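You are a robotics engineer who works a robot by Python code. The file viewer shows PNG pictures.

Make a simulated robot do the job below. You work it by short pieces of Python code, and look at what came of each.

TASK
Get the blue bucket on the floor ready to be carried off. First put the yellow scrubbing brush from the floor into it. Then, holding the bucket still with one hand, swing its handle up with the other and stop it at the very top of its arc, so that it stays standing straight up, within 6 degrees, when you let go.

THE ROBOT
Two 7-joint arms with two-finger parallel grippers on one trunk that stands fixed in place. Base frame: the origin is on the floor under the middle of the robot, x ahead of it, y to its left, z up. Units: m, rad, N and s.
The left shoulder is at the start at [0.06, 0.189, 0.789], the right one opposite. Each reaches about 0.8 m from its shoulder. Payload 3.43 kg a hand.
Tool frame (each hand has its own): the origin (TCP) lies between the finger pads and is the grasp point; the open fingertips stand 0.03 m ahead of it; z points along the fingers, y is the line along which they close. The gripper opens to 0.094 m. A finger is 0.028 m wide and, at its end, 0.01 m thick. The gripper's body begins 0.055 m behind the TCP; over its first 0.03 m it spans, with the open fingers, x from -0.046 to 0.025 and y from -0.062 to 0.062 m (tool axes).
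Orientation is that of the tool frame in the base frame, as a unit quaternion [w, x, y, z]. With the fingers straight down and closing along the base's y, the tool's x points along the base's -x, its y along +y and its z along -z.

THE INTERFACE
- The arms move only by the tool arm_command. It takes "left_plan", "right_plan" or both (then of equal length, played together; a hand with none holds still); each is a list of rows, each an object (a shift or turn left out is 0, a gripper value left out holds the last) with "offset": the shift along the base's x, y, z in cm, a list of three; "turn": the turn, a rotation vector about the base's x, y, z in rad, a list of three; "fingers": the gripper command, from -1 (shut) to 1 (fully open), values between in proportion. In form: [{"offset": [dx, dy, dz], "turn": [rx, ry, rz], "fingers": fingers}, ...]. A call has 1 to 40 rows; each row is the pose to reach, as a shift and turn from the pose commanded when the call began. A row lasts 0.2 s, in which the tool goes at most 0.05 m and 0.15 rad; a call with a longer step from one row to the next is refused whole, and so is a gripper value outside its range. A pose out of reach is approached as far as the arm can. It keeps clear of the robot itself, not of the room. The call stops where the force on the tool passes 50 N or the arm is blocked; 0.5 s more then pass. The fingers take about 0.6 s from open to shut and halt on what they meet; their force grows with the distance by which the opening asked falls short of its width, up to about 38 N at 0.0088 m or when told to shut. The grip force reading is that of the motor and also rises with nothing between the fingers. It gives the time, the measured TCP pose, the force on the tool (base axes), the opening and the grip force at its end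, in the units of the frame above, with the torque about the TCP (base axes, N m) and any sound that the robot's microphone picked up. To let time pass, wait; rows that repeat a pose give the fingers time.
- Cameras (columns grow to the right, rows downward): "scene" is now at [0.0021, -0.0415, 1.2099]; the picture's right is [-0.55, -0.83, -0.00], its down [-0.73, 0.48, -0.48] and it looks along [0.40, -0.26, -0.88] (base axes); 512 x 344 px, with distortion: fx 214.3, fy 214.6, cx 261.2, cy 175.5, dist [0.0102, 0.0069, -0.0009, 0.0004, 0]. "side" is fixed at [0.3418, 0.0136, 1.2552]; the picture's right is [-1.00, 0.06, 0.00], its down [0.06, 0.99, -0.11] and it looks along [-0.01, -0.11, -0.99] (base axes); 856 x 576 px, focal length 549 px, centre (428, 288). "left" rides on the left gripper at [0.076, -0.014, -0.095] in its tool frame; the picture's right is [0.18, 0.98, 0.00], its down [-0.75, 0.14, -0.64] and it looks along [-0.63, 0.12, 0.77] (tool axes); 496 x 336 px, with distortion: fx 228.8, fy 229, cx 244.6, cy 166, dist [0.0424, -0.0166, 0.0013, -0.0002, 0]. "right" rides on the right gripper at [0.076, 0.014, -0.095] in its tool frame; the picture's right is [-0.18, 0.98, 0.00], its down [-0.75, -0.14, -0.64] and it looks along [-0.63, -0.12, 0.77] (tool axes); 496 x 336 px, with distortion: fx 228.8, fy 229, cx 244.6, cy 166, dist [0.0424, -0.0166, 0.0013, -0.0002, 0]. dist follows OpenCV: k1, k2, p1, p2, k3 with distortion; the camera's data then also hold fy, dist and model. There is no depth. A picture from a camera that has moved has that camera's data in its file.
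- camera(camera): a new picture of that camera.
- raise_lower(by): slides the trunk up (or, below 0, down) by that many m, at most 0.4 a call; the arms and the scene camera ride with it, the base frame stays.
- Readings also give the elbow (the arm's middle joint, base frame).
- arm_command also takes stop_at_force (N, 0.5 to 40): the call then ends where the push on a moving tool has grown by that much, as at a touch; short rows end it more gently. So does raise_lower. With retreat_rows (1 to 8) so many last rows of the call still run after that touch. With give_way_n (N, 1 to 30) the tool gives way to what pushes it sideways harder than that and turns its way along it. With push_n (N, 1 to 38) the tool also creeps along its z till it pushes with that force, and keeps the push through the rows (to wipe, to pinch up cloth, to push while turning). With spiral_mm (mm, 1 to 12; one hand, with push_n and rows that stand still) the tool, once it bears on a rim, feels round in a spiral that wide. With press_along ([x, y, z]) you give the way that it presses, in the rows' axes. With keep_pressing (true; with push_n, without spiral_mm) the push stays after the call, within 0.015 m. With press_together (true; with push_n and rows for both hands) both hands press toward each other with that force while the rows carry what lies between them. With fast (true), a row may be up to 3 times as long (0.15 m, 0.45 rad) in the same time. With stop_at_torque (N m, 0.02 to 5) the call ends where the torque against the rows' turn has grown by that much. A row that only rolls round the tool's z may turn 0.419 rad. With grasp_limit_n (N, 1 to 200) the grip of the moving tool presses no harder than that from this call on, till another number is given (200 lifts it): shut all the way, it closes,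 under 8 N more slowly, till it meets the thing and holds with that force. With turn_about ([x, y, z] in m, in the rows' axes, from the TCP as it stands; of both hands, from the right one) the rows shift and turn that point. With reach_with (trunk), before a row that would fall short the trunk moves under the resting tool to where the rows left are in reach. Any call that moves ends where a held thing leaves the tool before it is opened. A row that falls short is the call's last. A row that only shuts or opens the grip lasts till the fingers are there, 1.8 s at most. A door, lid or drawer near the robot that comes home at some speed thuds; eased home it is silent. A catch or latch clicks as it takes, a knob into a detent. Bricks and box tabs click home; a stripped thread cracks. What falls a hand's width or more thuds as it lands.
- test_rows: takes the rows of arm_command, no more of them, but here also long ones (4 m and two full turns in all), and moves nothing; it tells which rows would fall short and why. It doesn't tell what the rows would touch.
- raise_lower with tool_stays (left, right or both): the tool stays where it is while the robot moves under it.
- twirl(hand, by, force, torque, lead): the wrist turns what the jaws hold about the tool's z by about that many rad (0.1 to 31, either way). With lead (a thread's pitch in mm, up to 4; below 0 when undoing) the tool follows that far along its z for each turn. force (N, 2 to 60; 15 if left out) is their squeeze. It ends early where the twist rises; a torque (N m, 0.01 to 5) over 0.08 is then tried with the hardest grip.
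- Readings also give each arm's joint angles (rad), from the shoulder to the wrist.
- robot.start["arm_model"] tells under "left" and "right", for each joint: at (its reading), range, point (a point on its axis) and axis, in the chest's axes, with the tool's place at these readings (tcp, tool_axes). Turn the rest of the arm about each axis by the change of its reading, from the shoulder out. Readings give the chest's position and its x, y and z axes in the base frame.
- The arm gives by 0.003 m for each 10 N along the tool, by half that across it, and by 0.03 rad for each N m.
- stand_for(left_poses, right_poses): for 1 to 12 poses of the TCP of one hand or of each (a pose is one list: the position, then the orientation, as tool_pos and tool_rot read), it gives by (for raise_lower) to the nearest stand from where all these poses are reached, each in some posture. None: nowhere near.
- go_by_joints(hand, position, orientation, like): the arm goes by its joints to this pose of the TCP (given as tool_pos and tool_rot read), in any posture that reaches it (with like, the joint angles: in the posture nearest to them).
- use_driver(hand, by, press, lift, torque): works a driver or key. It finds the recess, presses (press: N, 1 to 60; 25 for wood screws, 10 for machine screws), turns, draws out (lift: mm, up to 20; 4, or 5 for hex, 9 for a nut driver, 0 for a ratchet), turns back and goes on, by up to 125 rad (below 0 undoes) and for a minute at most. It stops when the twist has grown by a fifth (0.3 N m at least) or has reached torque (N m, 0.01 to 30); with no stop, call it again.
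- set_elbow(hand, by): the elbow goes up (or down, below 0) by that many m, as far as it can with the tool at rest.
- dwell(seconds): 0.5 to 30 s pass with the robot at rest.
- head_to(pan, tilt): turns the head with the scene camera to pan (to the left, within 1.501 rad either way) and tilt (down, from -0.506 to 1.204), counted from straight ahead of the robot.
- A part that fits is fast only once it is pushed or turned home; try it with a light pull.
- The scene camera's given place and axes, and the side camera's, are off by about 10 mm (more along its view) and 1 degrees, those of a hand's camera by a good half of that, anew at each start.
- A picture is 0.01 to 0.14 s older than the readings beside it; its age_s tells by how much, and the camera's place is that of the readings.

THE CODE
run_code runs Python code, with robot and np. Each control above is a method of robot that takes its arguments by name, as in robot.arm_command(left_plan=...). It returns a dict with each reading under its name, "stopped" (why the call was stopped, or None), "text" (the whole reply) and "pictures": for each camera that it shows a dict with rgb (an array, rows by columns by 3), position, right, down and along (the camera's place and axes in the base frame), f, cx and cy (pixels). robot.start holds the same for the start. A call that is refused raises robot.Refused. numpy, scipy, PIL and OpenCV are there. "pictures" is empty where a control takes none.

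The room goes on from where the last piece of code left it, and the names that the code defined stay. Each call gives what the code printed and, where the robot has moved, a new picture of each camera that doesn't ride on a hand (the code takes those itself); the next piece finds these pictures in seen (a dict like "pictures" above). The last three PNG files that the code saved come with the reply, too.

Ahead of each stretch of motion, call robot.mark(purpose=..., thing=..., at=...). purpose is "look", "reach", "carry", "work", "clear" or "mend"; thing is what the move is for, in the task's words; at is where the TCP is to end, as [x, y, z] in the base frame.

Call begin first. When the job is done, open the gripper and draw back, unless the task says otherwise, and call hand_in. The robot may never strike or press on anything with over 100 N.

Request:
begin()

```text
The code runs in /workdir/runs/start0.
t: 0.0
left_tool_pos: [0.4078, -0.0707, 0.6251]
left_tool_rot: [-0.001, -0.001, 1.0, 0.001]
left_ft_force: [-0.7, -0.5, -0.2]
left_wrist_torque: [-0.01, -0.01, -0.04]
left_finger_gap: 0.0944
left_grip_force: 0.0
left_joint angles: [-0.642, 0.546, 0.283, 1.562, 0.0, 0.75, 0.642]
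left_elbow: [0.2395, 0.0561, 1.0067]
right_tool_pos: [0.2884, -0.3679, 0.5613]
right_tool_rot: [0.0, 0.0, 1.0, 0.001]
right_ft_force: [0.2, 0.2, -0.2]
right_wrist_torque: [0.01, 0.0, 0.0]
right_finger_gap: 0.0941
right_grip_force: 0.0
right_joint angles: [0.665, 0.035, 0.949, 1.778, 0.003, 0.377, -0.67]
right_elbow: [0.1841, -0.2846, 1.0058]
trunk travel left (down, up): [-0.361, 0.629]
chest position: [0.0022, -0.0012, 0.7868]
chest axes: [[1.0, 0.0, -0.0012], [0.0, 1.0, 0.0013], [0.0012, -0.0013, 1.0]]
head pan, tilt: [-0.583, 1.068]
at 0 s; pictures: scene, side
```

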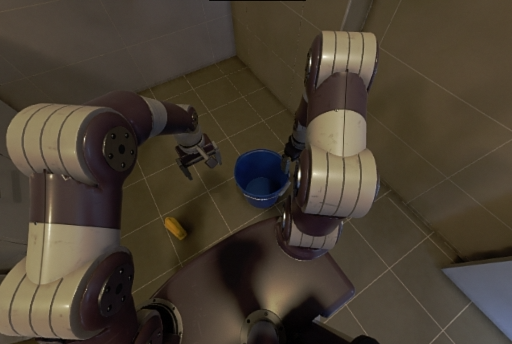

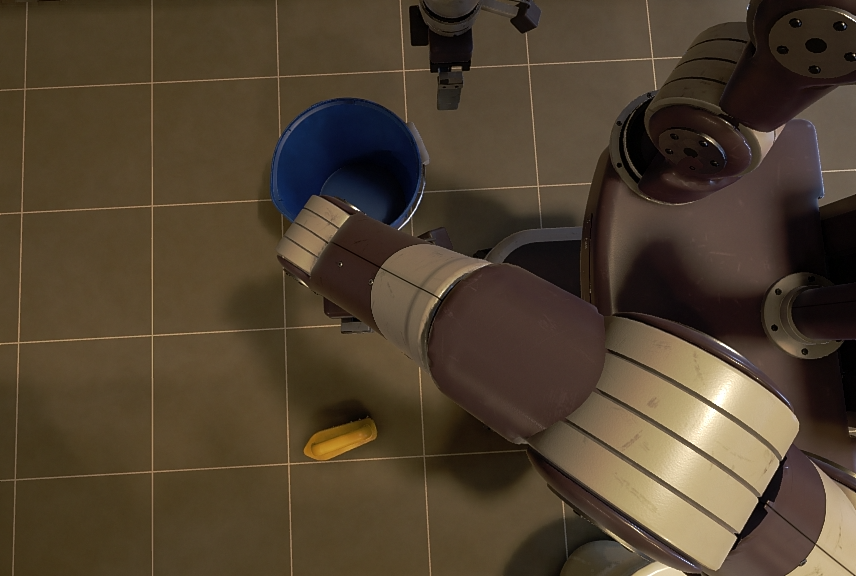

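```python
from PIL import Image
import cv2, json
print(robot.start.keys())
print(robot.start['arm_model'])
P=robot.start['pictures']
for k,v in P.items(): print(k,{a:b for a,b in v.items() if a!='rgb'})
def crop(p,box,s,name):
    im=Image.fromarray(p['rgb']).crop(box); im=im.resize((im.width*s,im.height*s),Image.BICUBIC); im.save(name)
crop(P['side'],(255,80,455,250),5,'a.png')
L=robot.camera(camera='left');R=robot.camera(camera='right')
print(L['text'])
pl=L['pictures']['left'];pr=R['pictures']['right']
crop(pl,(0,0,496,336),2,'l.png');crop(pr,(0,0,496,336),2,'r.png')
print({a:b for a,b in pl.items() if a!='rgb'})
```

```text
dict_keys(['stopped', 'text', 't', 'left_tool_pos', 'left_tool_rot', 'left_ft_force', 'left_wrist_torque', 'left_finger_gap', 'left_grip_force', 'left_joint angles', 'left_elbow', 'right_tool_pos', 'right_tool_rot', 'right_ft_force', 'right_wrist_torque', 'right_finger_gap', 'right_grip_force', 'right_joint angles', 'right_elbow', 'trunk travel left (down, up)', 'chest position', 'chest axes', 'head pan, tilt', 'pictures', 'arm_model'])
{'left': {'at': [-0.64211, 0.54611, 0.28292, 1.56155, 0.00017, 0.75067, 0.64211], 'range': [[-2.25147, 2.25147], [-0.31416, 2.70526], [-0.45379, 1.65806], [0.03491, 2.56563], [-2.86234, 2.86234], [-2.00713, 0.95993], [-3.00197, 3.00197]], 'point': [[0.0592, 0.1897, -0.0998], [0.0591, 0.1898, 0.0002], [0.125, 0.1406, 0.136], [0.2374, 0.0566, 0.2179], [0.305, 0.006, 0.1785], [0.4057, -0.0694, 0.0442], [0.4058, -0.0695, -0.0258]], 'axis': [[-0.0012, 0.0013, 1.0], [0.5989, 0.8008, -0.0003], [0.5989, 0.8008, -0.0003], [0.5989, 0.8008, -0.0003], [-0.5473, 0.4096, 0.7299], [0.5989, 0.8009, -0.0004], [-0.0013, 0.0015, 1.0]], 'slides': [False, False, False, False, False, False, False], 'tcp': [0.4059, -0.0697, -0.1608], 'tool_axes':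 [[-1.0, 0.0, -0.0013], [0.0, 1.0, -0.0015], [0.0013, -0.0015, -1.0]]}, 'right': {'at': [0.66567, 0.0356, 0.94998, 1.77901, 0.00401, 0.37647, -0.66986], 'range': [[-2.25147, 2.25147], [-0.31416, 2.70526], [-0.45379, 1.65806], [0.03491, 2.56563], [-2.86234, 2.86234], [-2.00713, 0.95993], [-3.00197, 3.00197]], 'point': [[0.0592, -0.188, -0.0993], [0.0591, -0.1878, 0.0007], [0.0633, -0.1911, 0.1594], [0.1824, -0.2846, 0.2184], [0.2329, -0.3243, 0.1508], [0.2864, -0.3663, -0.0201], [0.2865, -0.3663, -0.0901]], 'axis': [[0.0012, -0.0013, -1.0], [0.6176, 0.7865, -0.0003], [0.6176, 0.7865, -0.0003], [0.6176, 0.7865, -0.0003], [0.2906, -0.2285, -0.9291], [0.6205, 0.7842, 0.0012], [0.0025, -0.0004, -1.0]], 'slides': [False, False, False, False, False, False, False], 'tcp': [0.2869, -0.3664, -0.2251], 'tool_axes': [[-1.0, -0.0005, -0.0025], [-0.0005, 1.0, -0.0004], [0.0025, -0.0004, -1.0]]}}
scene {'position': array([ 0.0021, -0.0415,  1.2099]), 'right': array([-5.505e-01, -8.348e-01, -4.000e-04]), 'down': array([-0.7319,  0.4829, -0.4808]), 'along': array([ 0.4016, -0.2644, -0.8768]), 'f': 214.3, 'cx': 261.2, 'cy': 175.5, 'fy': 214.6, 'dist': array([ 0.0102,  0.0069, -0.0009,  0.0004,  0.    ]), 'model': 'radial', 'age_s': 0.049}
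right {'position': array([ 0.2106, -0.3532,  0.6555]), 'right': array([0.1827, 0.9832, 0.0014]), 'down': array([ 0.7539, -0.141 ,  0.6416]), 'along': array([ 0.6311, -0.1162, -0.767 ]), 'f': 228.8, 'cx': 244.6, 'cy': 166.0, 'fy': 229.0, 'dist': array([ 0.0424, -0.0166,  0.0013, -0.0002,  0.    ]), 'model': 'radial', 'age_s': 0.037}
left {'position': array([ 0.3303, -0.0866,  0.7207]), 'right': array([-0.1829,  0.9831,  0.0024]), 'down': array([0.7549, 0.1389, 0.6409]), 'along': array([ 0.6298,  0.1191, -0.7676]), 'f': 228.8, 'cx': 244.6, 'cy': 166.0, 'fy': 229.0, 'dist': array([ 0.0424, -0.0166,  0.0013, -0.0002,  0.    ]), 'model': 'radial', 'age_s': 0.045}
side {'position': array([0.3418, 0.0136, 1.2552]), 'right': array([-0.9979,  0.0646,  0.    ]), 'down': array([ 0.0641,  0.9914, -0.1139]), 'along': array([-0.0074, -0.1137, -0.9935]), 'f': 549.3, 'cx': 428.0, 'cy': 288.0, 'age_s': 0.048}
taken
{'position': array([ 0.3303, -0.0866,  0.7207]), 'right': array([-0.1829,  0.9831,  0.0024]), 'down': array([0.7549, 0.1389, 0.6409]), 'along': array([ 0.6298,  0.1191, -0.7676]), 'f': 228.8, 'cx': 244.6, 'cy': 166.0, 'fy': 229.0, 'dist': array([ 0.0424, -0.0166,  0.0013, -0.0002,  0.    ]), 'model': 'radial', 'age_s': 0.045}
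at 0 s; pictures: a.png, l.png, r.png
```

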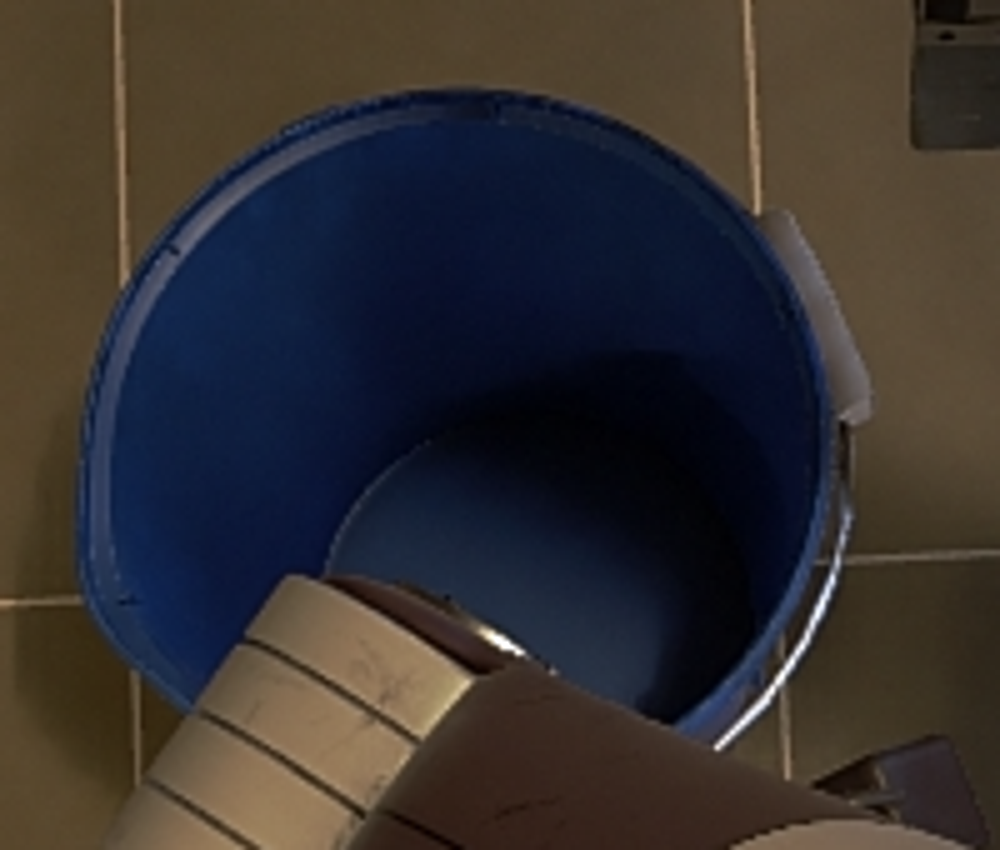

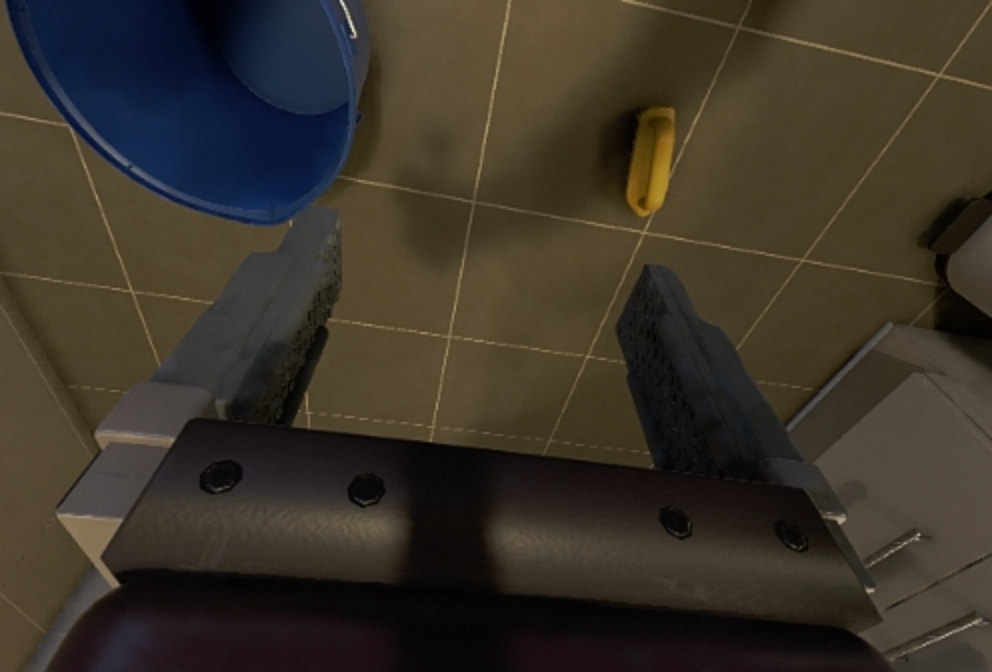

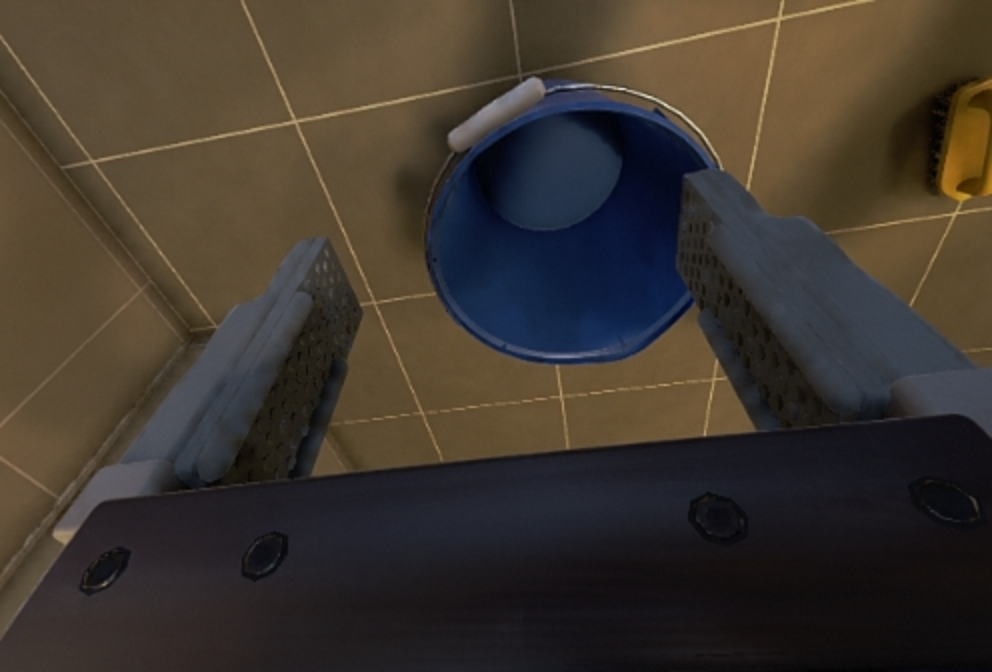

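```python
from scipy.spatial.transform import Rotation as Rot
from scipy.optimize import least_squares
def Kd(p):
    K=np.array([[p['f'],0,p['cx']],[0,p.get('fy',p['f']),p['cy']],[0,0,1.]]); return K,np.array(p.get('dist',np.zeros(5)),float)
def Rc(p):
    M=np.array([p['right'],p['down'],p['along']],float); u,s,vt=np.linalg.svd(M); return u@vt
def ray(p,uv):
    K,d=Kd(p); n=cv2.undistortPoints(np.array([[uv]],float),K,d)[0,0]
    v=Rc(p).T@np.array([n[0],n[1],1]); return np.array(p['position'],float),v/np.linalg.norm(v)
def onz(p,uv,z):
    o,v=ray(p,uv); return o+v*(z-o[2])/v[2]
def proj(p,X):
    X=np.atleast_2d(np.array(X,float)); K,d=Kd(p); Xc=(X-p['position'])@Rc(p).T
    return cv2.projectPoints(Xc,np.zeros(3),np.zeros(3),K,d)[0][:,0]
def tri(obs):
    A=np.zeros((3,3));b=np.zeros(3);rs=[ray(p,uv) for p,uv in obs]
    for o,v in rs:
        M=np.eye(3)-np.outer(v,v);A+=M;b+=M@o
    X=np.linalg.solve(A,b); return X,[round(float(np.linalg.norm(np.cross(X-o,v))),4) for o,v in rs]
def crop(p,box,s,name,g=0.7):
    a=(255*(p['rgb']/255.)**g).astype(np.uint8)
    im=Image.fromarray(a).crop(box); im=im.resize((im.width*s,im.height*s),Image.BICUBIC); im.save(name)
np.set_printoptions(precision=4,suppress=True)
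ps=P['side'];pc=P['scene']
crop(pr,(200,25,380,195),6,'a.png')
crop(pc,(150,135,310,255),7,'b.png')
crop(ps,(285,395,395,480),9,'c.png')
```

```text
at 0 s; pictures: a.png, b.png, c.png
```

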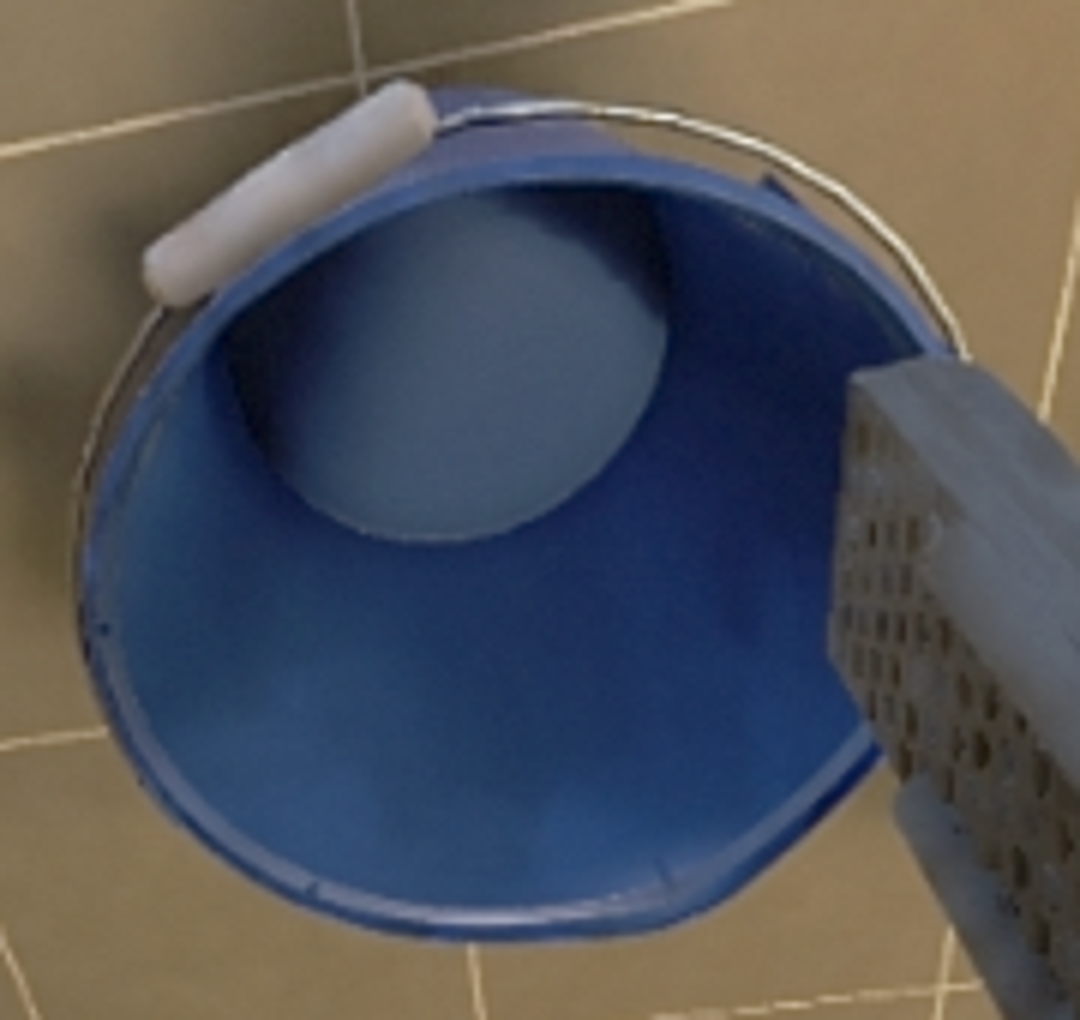

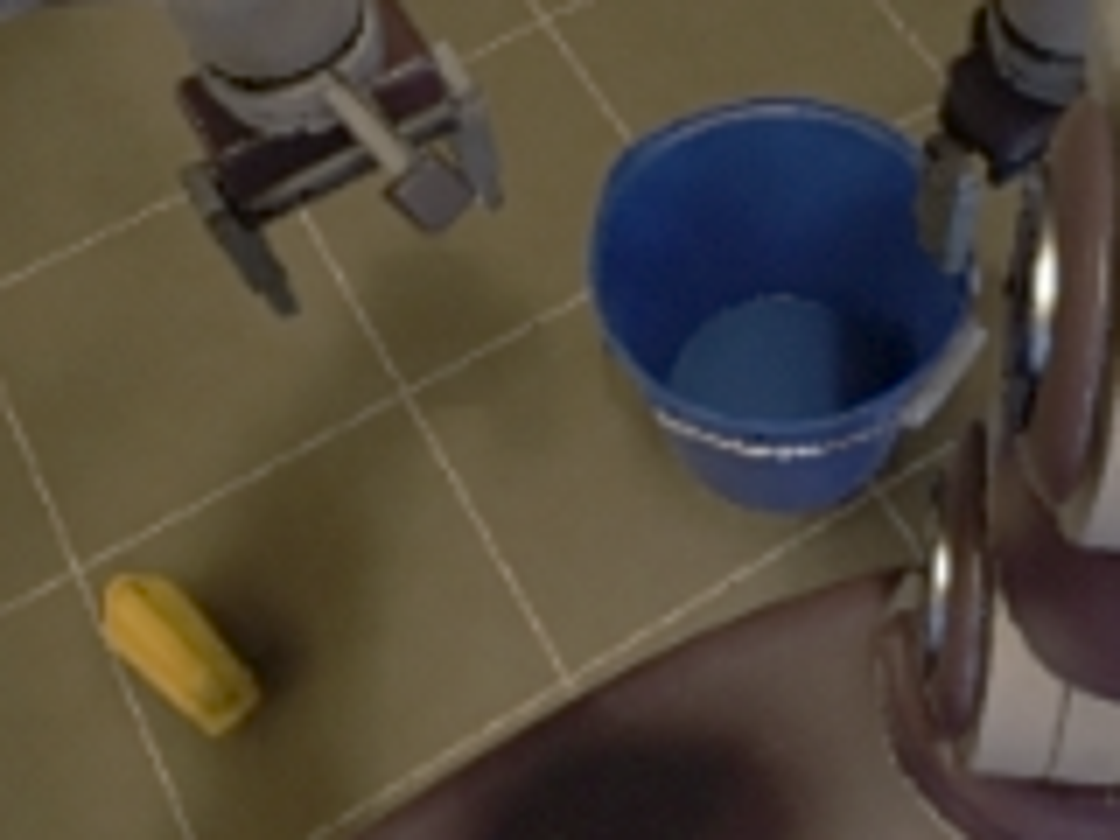

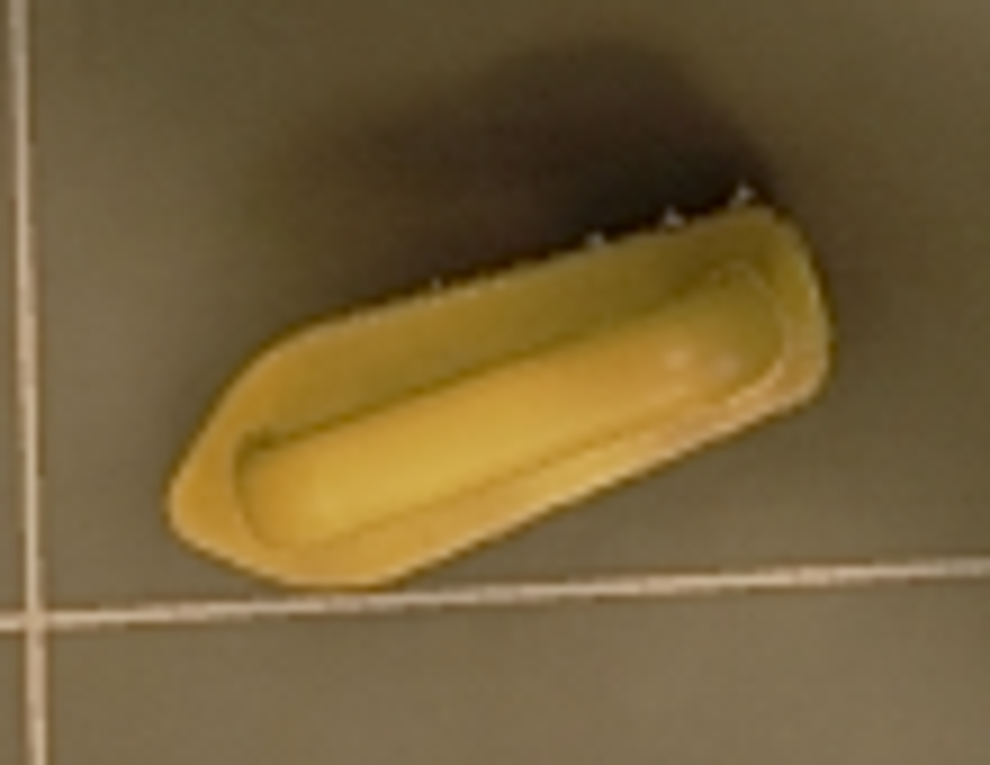

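```python
for uv in [(25,88),(152,83),(278,77),(404,70),(528,64),(152,206),(538,186),(153,335),(285,328),(16,480),(153,471),(289,463),(424,455)]: print('side',uv,onz(ps,uv,0))
for uv in [(473,201),(645,232),(802,261),(741,29),(938,74),(450,336),(586,354)]: print('l',uv,onz(pl,np.array(uv)/2-.25,0))
for uv in [(92,160),(295,122),(520,77),(778,18),(374,302),(563,396),(714,379)]: print('r',uv,onz(pr,np.array(uv)/2-.25,0))
for uv in [(402,393),(80,573),(570,683),(545,15),(875,490)]: print('c',uv,onz(pc,np.array(uv)/7+[150,135]-.5*np.ones(2),0))
```

```text
side (25, 88) [ 1.2666 -0.6747  0.    ]
side (152, 83) [ 0.9623 -0.6676  0.    ]
side (278, 77) [ 0.6596 -0.6633  0.    ]
side (404, 70) [ 0.3561 -0.6614  0.    ]
side (528, 64) [ 0.0566 -0.6573  0.    ]
side (152, 206) [ 0.9645 -0.3645  0.    ]
side (538, 186) [ 0.0589 -0.3541  0.    ]
side (153, 335) [ 0.9645 -0.0629  0.    ]
side (285, 328) [ 0.6639 -0.0594  0.    ]
side (16, 480) [1.2693 0.2376 0.    ]
side (153, 471) [0.9668 0.2379 0.    ]
side (289, 463) [0.6655 0.2401 0.    ]
side (424, 455) [0.3655 0.2422 0.    ]
l (473, 201) [ 0.6486 -0.0536  0.    ]
l (645, 232) [0.6507 0.2476 0.    ]
l (802, 261) [0.6556 0.5453 0.    ]
l (741, 29) [0.3547 0.2534 0.    ]
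l (938, 74) [0.3549 0.5458 0.    ]
l (450, 336) [ 0.9457 -0.0537  0.    ]
l (586, 354) [0.943  0.2381 0.    ]
r (92, 160) [ 0.3396 -0.9394  0.    ]
r (295, 122) [ 0.3417 -0.6411  0.    ]
r (520, 77) [ 0.3429 -0.3379  0.    ]
r (778, 18) [ 0.3399 -0.0331  0.    ]
r (374, 302) [ 0.6434 -0.6402  0.    ]
r (563, 396) [ 0.9497 -0.3324  0.    ]
r (714, 379) [ 0.9533 -0.0291  0.    ]
c (402, 393) [ 0.6522 -0.0667  0.    ]
c (80, 573) [0.6513 0.23   0.    ]
c (570, 683) [ 0.3474 -0.0647  0.    ]
c (545, 15) [ 0.9532 -0.3785  0.    ]
c (875, 490) [ 0.347  -0.3639  0.    ]
at 0 s; pictures: none, as the robot has not moved
```

```python
from scipy.ndimage import map_coordinates, gaussian_filter
CAL={k:np.zeros(6) for k in ['scene','side','left','right']}
GRID=np.array([0.352,-0.056,0.0,0.3])
def cor(p,cam,c=None):
    c=CAL[cam] if c is None else c
    M=Rc(p); q=dict(p); q['position']=np.array(p['position'])+M.T@c[:3]
    M2=Rot.from_rotvec(c[3:]).as_matrix().T@M
    q['right'],q['down'],q['along']=M2; return q
def gpt(g,a,b):
    c,s=np.cos(g[2]),np.sin(g[2]); a=np.asarray(a)*g[3];b=np.asarray(b)*g[3]
    return np.stack([g[0]+c*a-s*b,g[1]+s*a+c*b,0*a+0*b],-1)
def ridges(p,cam,w=10,g=None):
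    g=GRID if g is None else g
    q=cor(p,cam); rgb=p['rgb'].astype(float); I=gaussian_filter(rgb.mean(2),0.7); H,W=I.shape; out=[]
    for ax in (0,1):
        for i in (range(-1,4) if ax==0 else range(-3,4)):
            for t in (np.arange(-3,3,0.06) if ax==0 else np.arange(-1,3,0.06)):
                if abs(t-round(t))<0.1: continue
                X=gpt(g,i,t) if ax==0 else gpt(g,t,i); X2=gpt(g,i,t+.01) if ax==0 else gpt(g,t+.01,i)
                Xc=Rc(q)@(X-q['position'])
                if Xc[2]<0.05 or abs(Xc[0]/Xc[2])>1.25 or abs(Xc[1]/Xc[2])>0.9: continue
                u,u2=proj(q,[X,X2])
                if not(w+3<u[0]<W-w-3 and w+3<u[1]<H-w-3): continue
                d=(u2-u)/np.linalg.norm(u2-u); n=np.array([-d[1],d[0]]); s=np.arange(-w-3,w+3.01,.25)
                pts=u+s[:,None]*n
                pr_=np.mean([map_coordinates(I,[(pts+k*d)[:,1],(pts+k*d)[:,0]],order=1) for k in (-2,-1,0,1,2)],0)
                r=pr_[12:-12]-np.maximum(pr_[:-24],pr_[24:]); j=r.argmax()+12
                bg=(pr_[j-12]+pr_[j+12])/2
                if r.max()<0.15*bg+3 or abs(pr_[j-12]-pr_[j+12])>0.15*bg: continue
                j2=j-4+pr_[j-4:j+5].argmax()
                ww=np.clip(pr_[j2-7:j2+8]-(bg+0.3*(pr_[j2]-bg)),0,None); sc=(ww*s[j2-7:j2+8]).sum()/ww.sum()
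                uv=u+sc*n; ok=True
                for e in(-4,4):
                    pp=np.clip((uv+e*n).round().astype(int),0,[W-1,H-1]); c=rgb[pp[1],pp[0]]
                    if not(c[0]>c[2]*1.1 and c[1]>c[2]*1.1 and c[0]<1.5*c[1]): ok=False
                if ok: out.append((ax,i,uv[0],uv[1]))
    return np.array(out)
def floorpts(q,uv):
    K,d=Kd(q); n=cv2.undistortPoints(np.ascontiguousarray(uv[:,None,:]),K,d)[:,0]
    v=np.c_[n,np.ones(len(n))]@Rc(q); t=-q['position'][2]/v[:,2]
    return q['position']+v*t[:,None],t
OBS=[]
def addobs(p,cam,w=10):
    r=ridges(p,cam,w); print(cam,len(r))
    if len(r)>5: OBS.append((p,cam,r))
cams=['scene','side','left','right']
EXTRA=[]
def calib():
    global GRID
    def res(x,parts=False):
        g=x[:4];C={k:x[4+6*i:10+6*i] for i,k in enumerate(cams)};out=[]
        for p,cam,r in OBS:
            X,t=floorpts(cor(p,cam,C[cam]),r[:,2:]); c,s=np.cos(g[2]),np.sin(g[2]); D=X[:,:2]-g[:2]
            a=c*D[:,0]+s*D[:,1];b=-s*D[:,0]+c*D[:,1]
            e=(np.where(r[:,0]==0,a,b)-r[:,1]*g[3])/t*p['f']
            if parts: out.append(e)
            else: out.append(np.sign(e)*np.sqrt(np.log1p((e/.5)**2))*min(1,np.sqrt(40/len(e))))
        if parts: return out
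        for k in cams:
            f=1 if k in('scene','side') else .55
            out.append(C[k]/(f*np.array([.006,.006,.009,.011,.011,.011])))
        for fn in EXTRA: out.append(fn(C))
        return np.concatenate(out)
    x0=np.concatenate([GRID]+[CAL[k] for k in cams]); s=least_squares(res,x0,x_scale=0.01)
    GRID=s.x[:4]
    for i,k in enumerate(cams): CAL[k]=s.x[4+6*i:10+6*i]
    print('grid',GRID,'sd',np.sqrt(np.diag(np.linalg.inv(s.jac.T@s.jac)))[:4]);print(CAL);print([round(float(np.median(abs(e))),2) for e in res(s.x,True)])
for p,c in[(ps,'side'),(pc,'scene'),(pl,'left'),(pr,'right')]: addobs(p,c,12)
calib()
OBS.clear()
for p,c in[(ps,'side'),(pc,'scene'),(pl,'left'),(pr,'right')]: addobs(p,c,4)
calib()
```

```text
side 367
scene 48
left 227
right 160
grid [ 0.3488 -0.0485 -0.0068  0.3008] sd [0.0027 0.0025 0.0037 0.001 ]
{'scene': array([-0.0035,  0.0012, -0.0024, -0.0044, -0.009 , -0.0068]), 'side': array([ 0.0052, -0.0003, -0.0003, -0.0062,  0.0075, -0.0037]), 'left': array([ 0.0019, -0.0004, -0.0061, -0.0035,  0.0008, -0.0011]), 'right': array([-0.0019,  0.0014,  0.0108, -0.0016, -0.0137,  0.0002])}
[0.02, 0.05, 0.09, 0.06]
side 375
scene 42
left 234
right 164
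grid [ 0.3488 -0.0482 -0.0071  0.3009] sd [0.0027 0.0025 0.0037 0.001 ]
{'scene': array([-0.002 ,  0.0009, -0.0002, -0.0051, -0.0107, -0.0062]), 'side': array([ 0.0052, -0.    , -0.0009, -0.0062,  0.0075, -0.0034]), 'left': array([ 0.0021, -0.0003, -0.0063, -0.0037,  0.0006, -0.0009]), 'right': array([-0.0017,  0.0015,  0.0106, -0.0016, -0.0139,  0.0004])}
[0.02, 0.05, 0.09, 0.06]
at 0 s; pictures: none, as the robot has not moved
```

```python
qs,qc,ql,qr=cor(ps,'side'),cor(pc,'scene'),cor(pl,'left'),cor(pr,'right')
def U(uv,o,s): return (np.array(uv)+.5)/s-.5+np.array(o)
crop(pl,(295,40,355,120),12,'a.png')
crop(pr,(446,30,496,110),12,'b.png')
crop(pl,(0,0,200,125),5,'c.png')
print('brush tip',tri([(qs,U((166,508),(285,395),9)),(ql,U((643,216),(0,0),2)),(qr,U((960,200),(0,0),2))]))
print('sleeve A',tri([(qs,U((855,418),(255,80),5)),(qr,U((425,105),(200,25),6)),(qc,U((913,420),(150,135),7))]))
print('sleeve B',tri([(qs,U((772,215),(255,80),5)),(qr,U((155,285),(200,25),6)),(qc,U((976,328),(150,135),7))]))
print('mark1',tri([(qs,U((173,251),(255,80),5)),(qr,U((313,888),(200,25),6)),(ql,U((131,168),(0,0),2))]))
print('mark2',tri([(qs,U((127,601),(255,80),5)),(qr,U((662,872),(200,25),6))]))
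print('mark3',tri([(qs,U((492,110),(255,80),5)),(qr,U((103,629),(200,25),6))]))
```

```text
brush tip (array([0.6113, 0.2218, 0.0303]), [0.0012, 0.0018, 0.0007])
sleeve A (array([ 0.3101, -0.337 ,  0.2362]), [0.0016, 0.0013, 0.0024])
sleeve B (array([ 0.3391, -0.4159,  0.2449]), [0.0012, 0.0011, 0.0013])
mark1 (array([ 0.5666, -0.4109,  0.2522]), [0.0009, 0.0003, 0.0011])
mark2 (array([ 0.5892, -0.2783,  0.2451]), [0.0001, 0.0001])
mark3 (array([ 0.4429, -0.4614,  0.2478]), [0.0003, 0.0003])
at 0 s; pictures: a.png, b.png, c.png
```

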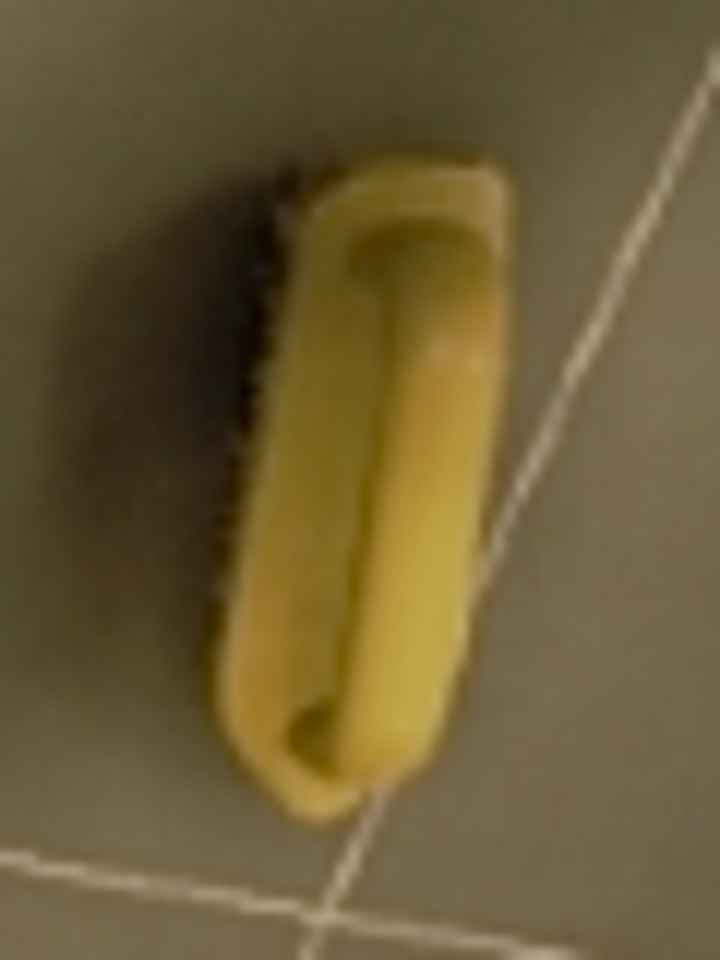

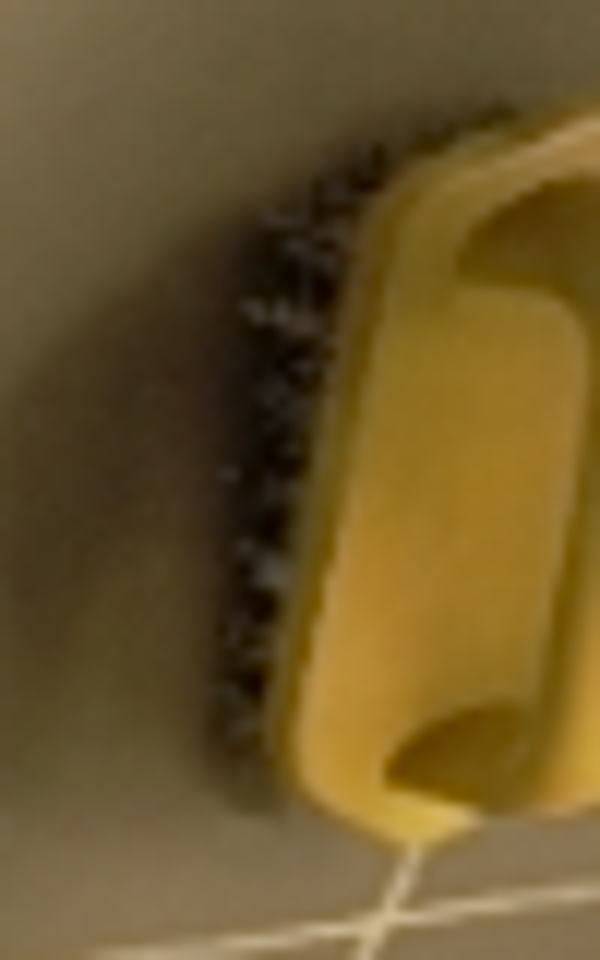

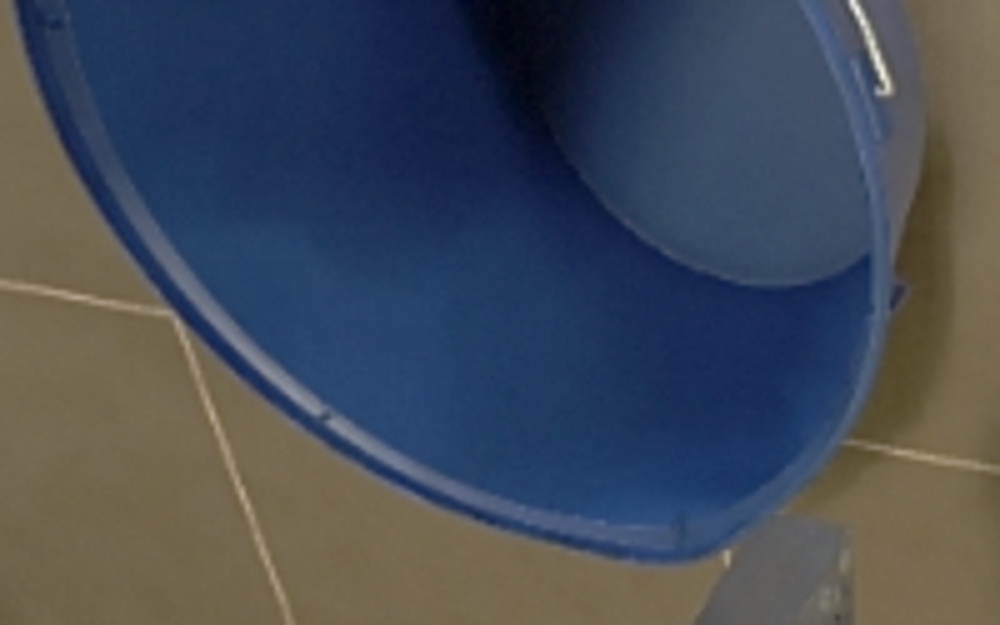

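```python
rim={'s':[U(u,(255,80),5) for u in[(200,198),(280,131),(370,95),(460,86),(560,97),(650,132),(730,190),(790,270),(825,370),(833,470),(812,570),(770,655),(125,290)]],
 'r':[U(u,(200,25),6) for u in[(300,232),(420,175),(540,152),(660,155),(820,222),(900,295),(180,335),(120,440),(85,560),(105,720),(170,820),(270,895),(380,932)]],
 'l':[U(u,(0,0),5) for u in[(20,50),(68,170),(160,297),(280,412),(400,490),(884,220),(888,340),(828,5)]],
 'c':[U(u,(150,135),7) for u in[(780,96),(860,112),(700,106),(610,335)]]}
Q={'s':qs,'r':qr,'l':ql,'c':qc}
def f(x): return [np.linalg.norm(onz(Q[k],u,x[2])[:2]-x[:2])-x[3] for k in rim for u in rim[k]]
s=least_squares(f,[.45,-.33,.25,.135]);print(s.x,s.fun)
bot={'s':[U(u,(255,80),5) for u in[(327,570),(360,495),(425,442),(750,590)]],'r':[U(u,(200,25),6) for u in[(230,350),(290,480),(360,530),(430,543),(530,520),(620,440),(667,330)]],'l':[U(u,(0,0),5) for u in[(550,130),(600,205),(680,263),(770,287),(860,262)]]}
def f(x): return [np.linalg.norm(onz(Q[k],u,x[2])[:2]-x[:2])-x[3] for k in bot for u in bot[k]]
s=least_squares(f,[.45,-.33,.01,.1]);print(s.x,s.fun)
print('pivot l',[onz(ql,U((886,93),(0,0),5),z) for z in(.22,.23,.24,.25,.26)])
print('brush handle hl',tri([(qs,U((680,355),(285,395),9)),(ql,U((437,352),(295,40),12))]))
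print('brush handle front',tri([(qs,U((320,485),(285,395),9)),(ql,U((395,710),(295,40),12))]))
for z in(.035,):
  print([onz(qs,U(u,(285,395),9),z) for u in[(166,508),(820,295),(310,325),(385,585),(740,210),(805,405)]])
for z in(.06,.07,.08):
  print(z,[onz(qs,U(u,(285,395),9),z) for u in[(320,485),(680,362),(490,370),(525,470)]],[onz(ql,U(u,(295,40),12),z) for u in[(395,710),(445,350),(368,530),(485,530)]])
```

```text
[ 0.4599 -0.3256  0.2625  0.1401] [-0.0031 -0.0003  0.0003 -0.0007 -0.0002  0.0002  0.0008  0.0003 -0.0008
 -0.0005 -0.0002  0.0008 -0.0012  0.0007  0.0009  0.0004  0.0006 -0.0013
 -0.0019  0.0008 -0.0008 -0.0003  0.0007  0.0005  0.0003 -0.0008 -0.0002
  0.0011 -0.0003 -0.0003  0.0004 -0.0008  0.0025  0.0019  0.0001 -0.0011
  0.0049 -0.0033]
[ 0.4616 -0.3259  0.0042  0.1015] [-0.002   0.0006 -0.0002  0.0009 -0.0003 -0.0025 -0.0002  0.0002  0.0002
 -0.0019 -0.0006 -0.0001  0.0025  0.0011  0.0006  0.0016]
pivot l [array([ 0.4149, -0.195 ,  0.22  ]), array([ 0.4131, -0.1929,  0.23  ]), array([ 0.4114, -0.1907,  0.24  ]), array([ 0.4096, -0.1885,  0.25  ]), array([ 0.4078, -0.1863,  0.26  ])]
brush handle hl (array([0.4819, 0.1864, 0.0704]), [0.0006, 0.0006])
brush handle front (array([0.5653, 0.2116, 0.0707]), [0.0015, 0.0015])
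[array([0.6106, 0.2199, 0.035 ]), array([0.4513, 0.1797, 0.035 ]), array([0.5744, 0.179 , 0.035 ]), array([0.559 , 0.2412, 0.035 ]), array([0.4696, 0.1584, 0.035 ]), array([0.4563, 0.2054, 0.035 ])]
0.06 [array([0.5687, 0.2127, 0.06  ]), array([0.4828, 0.1897, 0.06  ]), array([0.5276, 0.1887, 0.06  ]), array([0.5204, 0.2123, 0.06  ])] [array([0.5679, 0.2172, 0.06  ]), array([0.4842, 0.1921, 0.06  ]), array([0.5264, 0.1918, 0.06  ]), array([0.5215, 0.2195, 0.06  ])]
0.07 [array([0.5667, 0.211 , 0.07  ]), array([0.4815, 0.1882, 0.07  ]), array([0.526 , 0.1873, 0.07  ]), array([0.5189, 0.2106, 0.07  ])] [array([0.5643, 0.2126, 0.07  ]), array([0.4818, 0.1879, 0.07  ]), array([0.5234, 0.1876, 0.07  ]), array([0.5186, 0.2149, 0.07  ])]
0.08 [array([0.5648, 0.2093, 0.08  ]), array([0.4803, 0.1868, 0.08  ]), array([0.5244, 0.1858, 0.08  ]), array([0.5173, 0.209 , 0.08  ])] [array([0.5607, 0.2081, 0.08  ]), array([0.4795, 0.1837, 0.08  ]), array([0.5204, 0.1835, 0.08  ]), array([0.5156, 0.2103, 0.08  ])]
at 0 s; pictures: none, as the robot has not moved
```

```python
def q2R(q): return Rot.from_quat([q[1],q[2],q[3],q[0]])
def R2q(R): x=R.as_quat(); return [float(x[3]),float(x[0]),float(x[1]),float(x[2])]
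DOWN=q2R([0,0,1,0]); rad=np.radians
def Rz(d): return Rot.from_euler('z',d,degrees=True)
def Ry(d): return Rot.from_euler('y',d,degrees=True)
def Rx(d): return Rot.from_euler('x',d,degrees=True)
def pose(p,R): return [float(v) for v in p]+R2q(R)
def sf(**k):
    try: r=robot.stand_for(**k); return r['text']
    except robot.Refused as e: return 'REF '+str(e)
B=np.array([.524,.2005,.072])
print('L brush',sf(left_poses=[pose(B,Rz(15.5)*DOWN)]))
for z in(.08,.15,.25): print('L bucket',z,sf(left_poses=[pose([.46,-.3256,z],DOWN)]))
for t in(0,10,15,20,25,30): print('R brush',t,sf(right_poses=[pose(B,Rz(15.5)*Ry(-t)*DOWN)]))
print('R bucket',sf(right_poses=[pose([.46,-.3256,.08],DOWN)]))
```

```text
L brush by: -0.3
L bucket 0.08 by: None
L bucket 0.15 by: None
L bucket 0.25 by: None
R brush 0 by: None
R brush 10 by: None
R brush 15 by: None
R brush 20 by: None
R brush 25 by: None
R brush 30 by: None
R bucket by: -0.3
at 0 s; pictures: scene, side
```

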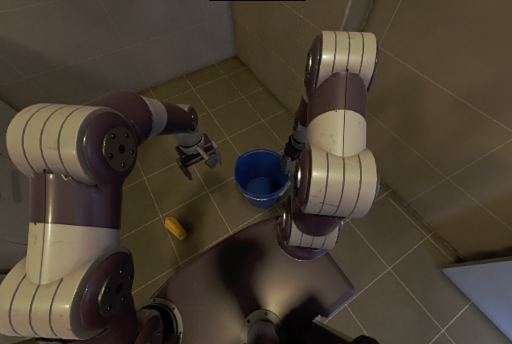

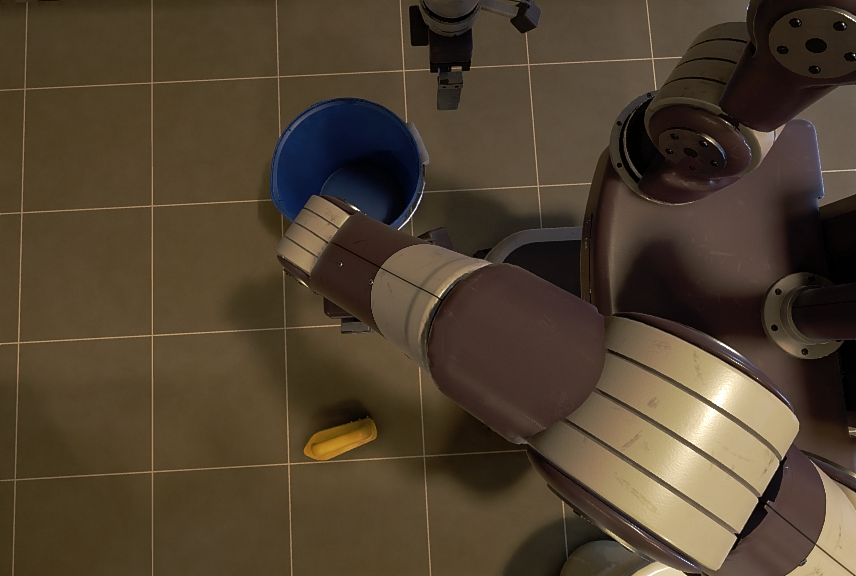

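```python
AM=robot.start['arm_model']; CH0=np.array(robot.start['chest position']); CA=np.array(robot.start['chest axes']).T
AMn={h:{k:np.array(v) for k,v in AM[h].items()} for h in AM}
def rodr(a,t):
    K=np.array([[0,-a[2],a[1]],[a[2],0,-a[0]],[-a[1],a[0],0]]); return np.eye(3)+np.sin(t)*K+(1-np.cos(t))*K@K
def fk(h,q,dz=0):
    m=AMn[h]; R=np.eye(3);t=np.zeros(3);pts=[]
    for i in range(7):
        p=m['point'][i];pts.append(R@p+t); Ri=rodr(m['axis'][i]/np.linalg.norm(m['axis'][i]),q[i]-m['at'][i]); t=t+R@(p-Ri@p);R=R@Ri
    o=CH0+[0,0,dz]
    return CA@(R@m['tcp']+t)+o, CA@R@m['tool_axes'].T, np.array(pts)@CA.T+o
def ik(h,p,R,dz,q0=None,reg=1e-3):
    m=AMn[h]; q0=m['at'] if q0 is None else np.array(q0); lo,hi=m['range'].T; Rm=R.as_matrix()
    def f(q):
        a,b,_=fk(h,q,dz); return np.r_[a-p,.2*Rot.from_matrix(b@Rm.T).as_rotvec(),reg*(q-q0)]
    s=least_squares(f,np.clip(q0,lo+.031,hi-.031),bounds=(lo+.03,hi-.03)); return s.x,np.linalg.norm(s.fun[:6])
print(fk('left',AMn['left']['at'])[0],fk('right',AMn['right']['at'])[0])
for t in(0,10,20,30,40,50):
  for r in (0,10,20):
    q,e=ik('right',B,Rz(15.5)*Ry(-t)*Rx(r)*DOWN,-.36); print('R brush',t,r,q,round(e,4))
for t in(20,30,40,50,60):
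  for z in(.15,.2,.25):
    q,e=ik('left',np.array([.46,-.3256,z]),Rz(-52)*Ry(-t)*DOWN,-.36); print('L bucket',t,z,q,round(e,4))
```

```text
[ 0.4079 -0.0707  0.6254] [ 0.2888 -0.3673  0.5609]
R brush 0 0 [-0.6998  1.6975 -0.2144  0.625   0.      0.9299  0.4293] 0.0256
R brush 0 10 [-0.6469  1.7193 -0.2137  0.5887  0.1972  0.9299  0.2726] 0.0154
R brush 0 20 [-0.5918  1.7405 -0.2122  0.575   0.4094  0.9299  0.098 ] 0.0086
R brush 10 0 [-0.7677  1.6127 -0.2132  0.8583  2.8323 -0.6891 -2.4179] 0.0269
R brush 10 10 [-0.668   1.5131  0.0989  0.5596  0.1387  0.7467  0.2908] 0.0001
R brush 10 20 [-0.6087  1.4506  0.1742  0.6183  0.4489  0.6671 -0.0157] 0.0
R brush 20 0 [-0.7539  1.4337  0.106   0.761   2.8323 -0.5502 -2.4174] 0.0001
R brush 20 10 [-0.6929  1.3019  0.3233  0.7201  0.0513  0.4085  0.3485] 0.0
R brush 20 20 [-0.6295  1.2668  0.3896  0.7317  0.6093  0.3706 -0.2325] 0.0
R brush 30 0 [-0.7831  1.3902  0.0637  1.0167  2.2466 -0.3199 -1.8187] 0.0001
R brush 30 10 [-0.7195  1.4396 -0.1163  1.2349  2.1122 -0.0677 -1.7272] 0.0004
R brush 30 20 [-0.6514  1.1035  0.7801  0.5258  0.8515  0.191  -0.5111] 0.0
R brush 40 0 [-0.8123  1.3172  0.2135  1.0448  1.4085 -0.3425 -0.9667] 0.0001
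R brush 40 10 [-0.7456  1.1816  0.4728  0.94    0.7132 -0.2079 -0.341 ] 0.0
R brush 40 20 [-0.6735  1.0666  1.1829  0.0651  0.8896  0.1001 -0.5811] 0.0001
R brush 50 0 [-0.8402  1.2528  0.4425  0.9348  1.0302 -0.5028 -0.5795] 0.0
R brush 50 10 [-0.6862  1.0673  1.2022  0.0649  2.8323  0.016  -2.563 ] 0.0331
R brush 50 20 [-0.681   1.0705  1.2489  0.0649  2.8323  0.1646 -2.577 ] 0.0051
L bucket 20 0.15 [-0.9117  1.5091 -0.0779  0.5726 -0.002   0.7884  0.0054] 0.0
L bucket 20 0.2 [-0.9117  1.3664 -0.0494  0.6524 -0.0019  0.823   0.0053] 0.0
L bucket 20 0.25 [-0.9117  1.2773 -0.0575  0.6721 -0.0018  0.9004  0.0051] 0.0
L bucket 30 0.15 [-0.9119  1.2792  0.1056  0.8547 -0.0061  0.3784  0.0096] 0.0
L bucket 30 0.2 [-0.9119  1.1567  0.1116  0.917  -0.0054  0.4325  0.0088] 0.0
L bucket 30 0.25 [-0.9119  1.0623  0.0972  0.9483 -0.0046  0.5101  0.0079] 0.0
L bucket 40 0.15 [-0.9123  1.2016  0.163   1.0348 -0.0783  0.0441  0.082 ] 0.0001
L bucket 40 0.2 [-0.9122  1.0547  0.214   1.0681 -0.0303  0.1066  0.0338] 0.0
L bucket 40 0.25 [-0.9122  0.9477  0.2063  1.1059 -0.0172  0.1834  0.0206] 0.0
L bucket 50 0.15 [-0.9124  1.1333  0.3154  1.0594  0.0154 -0.2393 -0.0118] 0.0
L bucket 50 0.2 [-0.9123  0.9966  0.3221  1.1379  0.0193 -0.1878 -0.0158] 0.0
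L bucket 50 0.25 [-0.9123  0.8888  0.2928  1.2063  0.0294 -0.1192 -0.026 ] 0.0
L bucket 60 0.15 [-0.9126  1.1345  0.3929  1.0724  0.0091 -0.5056 -0.0053] 0.0
L bucket 60 0.2 [-0.9126  0.9867  0.4048  1.1648  0.0098 -0.462  -0.0062] 0.0
L bucket 60 0.25 [-0.9126  0.8624  0.3897  1.2412  0.0112 -0.399  -0.0077] 0.0
at 0 s; pictures: none, as the robot has not moved
```

```python
for t in(15,20,25,30,40):
  for z in(.1,.15,.2):
    print('L bucket',t,z,sf(left_poses=[pose([.46,-.3256,z],Rz(-52)*Ry(-t)*DOWN)]))
for t,r in[(10,10),(20,10),(20,20),(30,10),(40,0),(40,10)]: print('R brush',t,r,sf(right_poses=[pose(B,Rz(15.5)*Ry(-t)*Rx(r)*DOWN)]))
st=robot.start
row={'offset':list(100*(B+[0,0,.36]-st['right_tool_pos'])),'turn':list((Rz(15.5)*Ry(-25)).as_rotvec())}
print(robot.test_rows(right_plan=[row])['text'])
```

```text
L bucket 15 0.1 by: None
L bucket 15 0.15 by: None
L bucket 15 0.2 by: None
L bucket 20 0.1 by: None
L bucket 20 0.15 by: None
L bucket 20 0.2 by: None
L bucket 25 0.1 by: None
L bucket 25 0.15 by: None
L bucket 25 0.2 by: None
L bucket 30 0.1 by: None
L bucket 30 0.15 by: None
L bucket 30 0.2 by: -0.3
L bucket 40 0.1 by: None
L bucket 40 0.15 by: -0.3
L bucket 40 0.2 by: -0.3
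R brush 10 10 by: None
R brush 20 10 by: None
R brush 20 20 by: None
R brush 30 10 by: -0.3
R brush 40 0 by: -0.3
R brush 40 10 by: -0.3
right hand would fall short: row 1 (row 1: the arm would meet the other arm; short by 0.374 m and 0.314 rad; another posture of the arm reaches the last pose; with reach_with the robot looks for a place from which the rows are in reach)
at 0 s; pictures: scene, side
```

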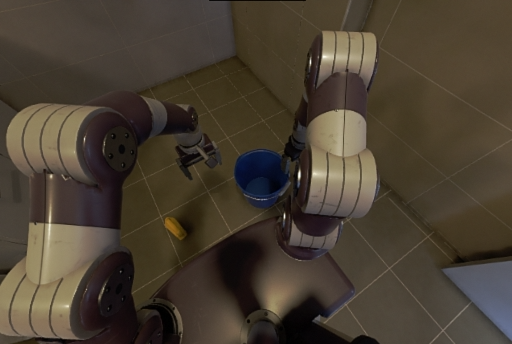

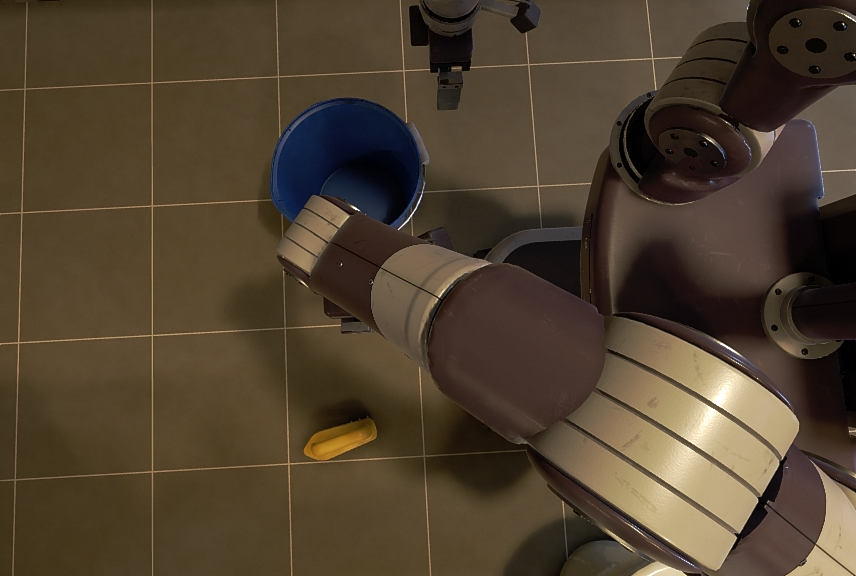

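```python
CUR={h:(np.array(st[h+'_tool_pos']),q2R(st[h+'_tool_rot'])) for h in('left','right')}
def row(h,p,R,f=None):
    p0,R0=CUR[h]; r={'offset':[float(v) for v in 100*(np.array(p)-p0)],'turn':[float(v) for v in (R*R0.inv()).as_rotvec()]}
    if f is not None: r['fingers']=float(f)
    return r
up=np.array([0,0,.36])
rp=row('right',np.array([.24,-.43,.30])+up,Rz(20)*Ry(-50)*DOWN)
for t,off,z in[(15,.02,.11),(20,0,.11),(20,.015,.11),(20,.015,.13),(25,0,.12),(25,.01,.13),(25,.01,.15)]:
    p=np.array([.46,-.3256,z])+up+off*np.array([-.614,.789,0])
    print(t,off,z,robot.test_rows(left_plan=[row('left',*CUR['left']),row('left',p,Rz(-52)*Ry(-t)*Rz(100)*DOWN)],right_plan=[rp,rp])['text'])
lp=row('left',[.38,.40,.66],DOWN)
for t in(15,20,25,30):
  for r in(0,5):
    print('R',t,r,robot.test_rows(left_plan=[lp,lp],right_plan=[row('right',B+up+[-.03,-.01,.08],Rz(15.5)*Ry(-t)*Rx(r)*DOWN),row('right',B+up,Rz(15.5)*Ry(-t)*Rx(r)*DOWN)])['text'])
```

```text
15 0.02 0.11 every row is in reach
20 0 0.11 every row is in reach
20 0.015 0.11 every row is in reach
20 0.015 0.13 every row is in reach
25 0 0.12 every row is in reach
25 0.01 0.13 every row is in reach
25 0.01 0.15 every row is in reach
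R 15 0 every row is in reach
R 15 5 every row is in reach
R 20 0 every row is in reach
R 20 5 every row is in reach
R 25 0 every row is in reach
R 25 5 every row is in reach
R 30 0 every row is in reach
R 30 5 every row is in reach
at 0 s; pictures: scene, side
```

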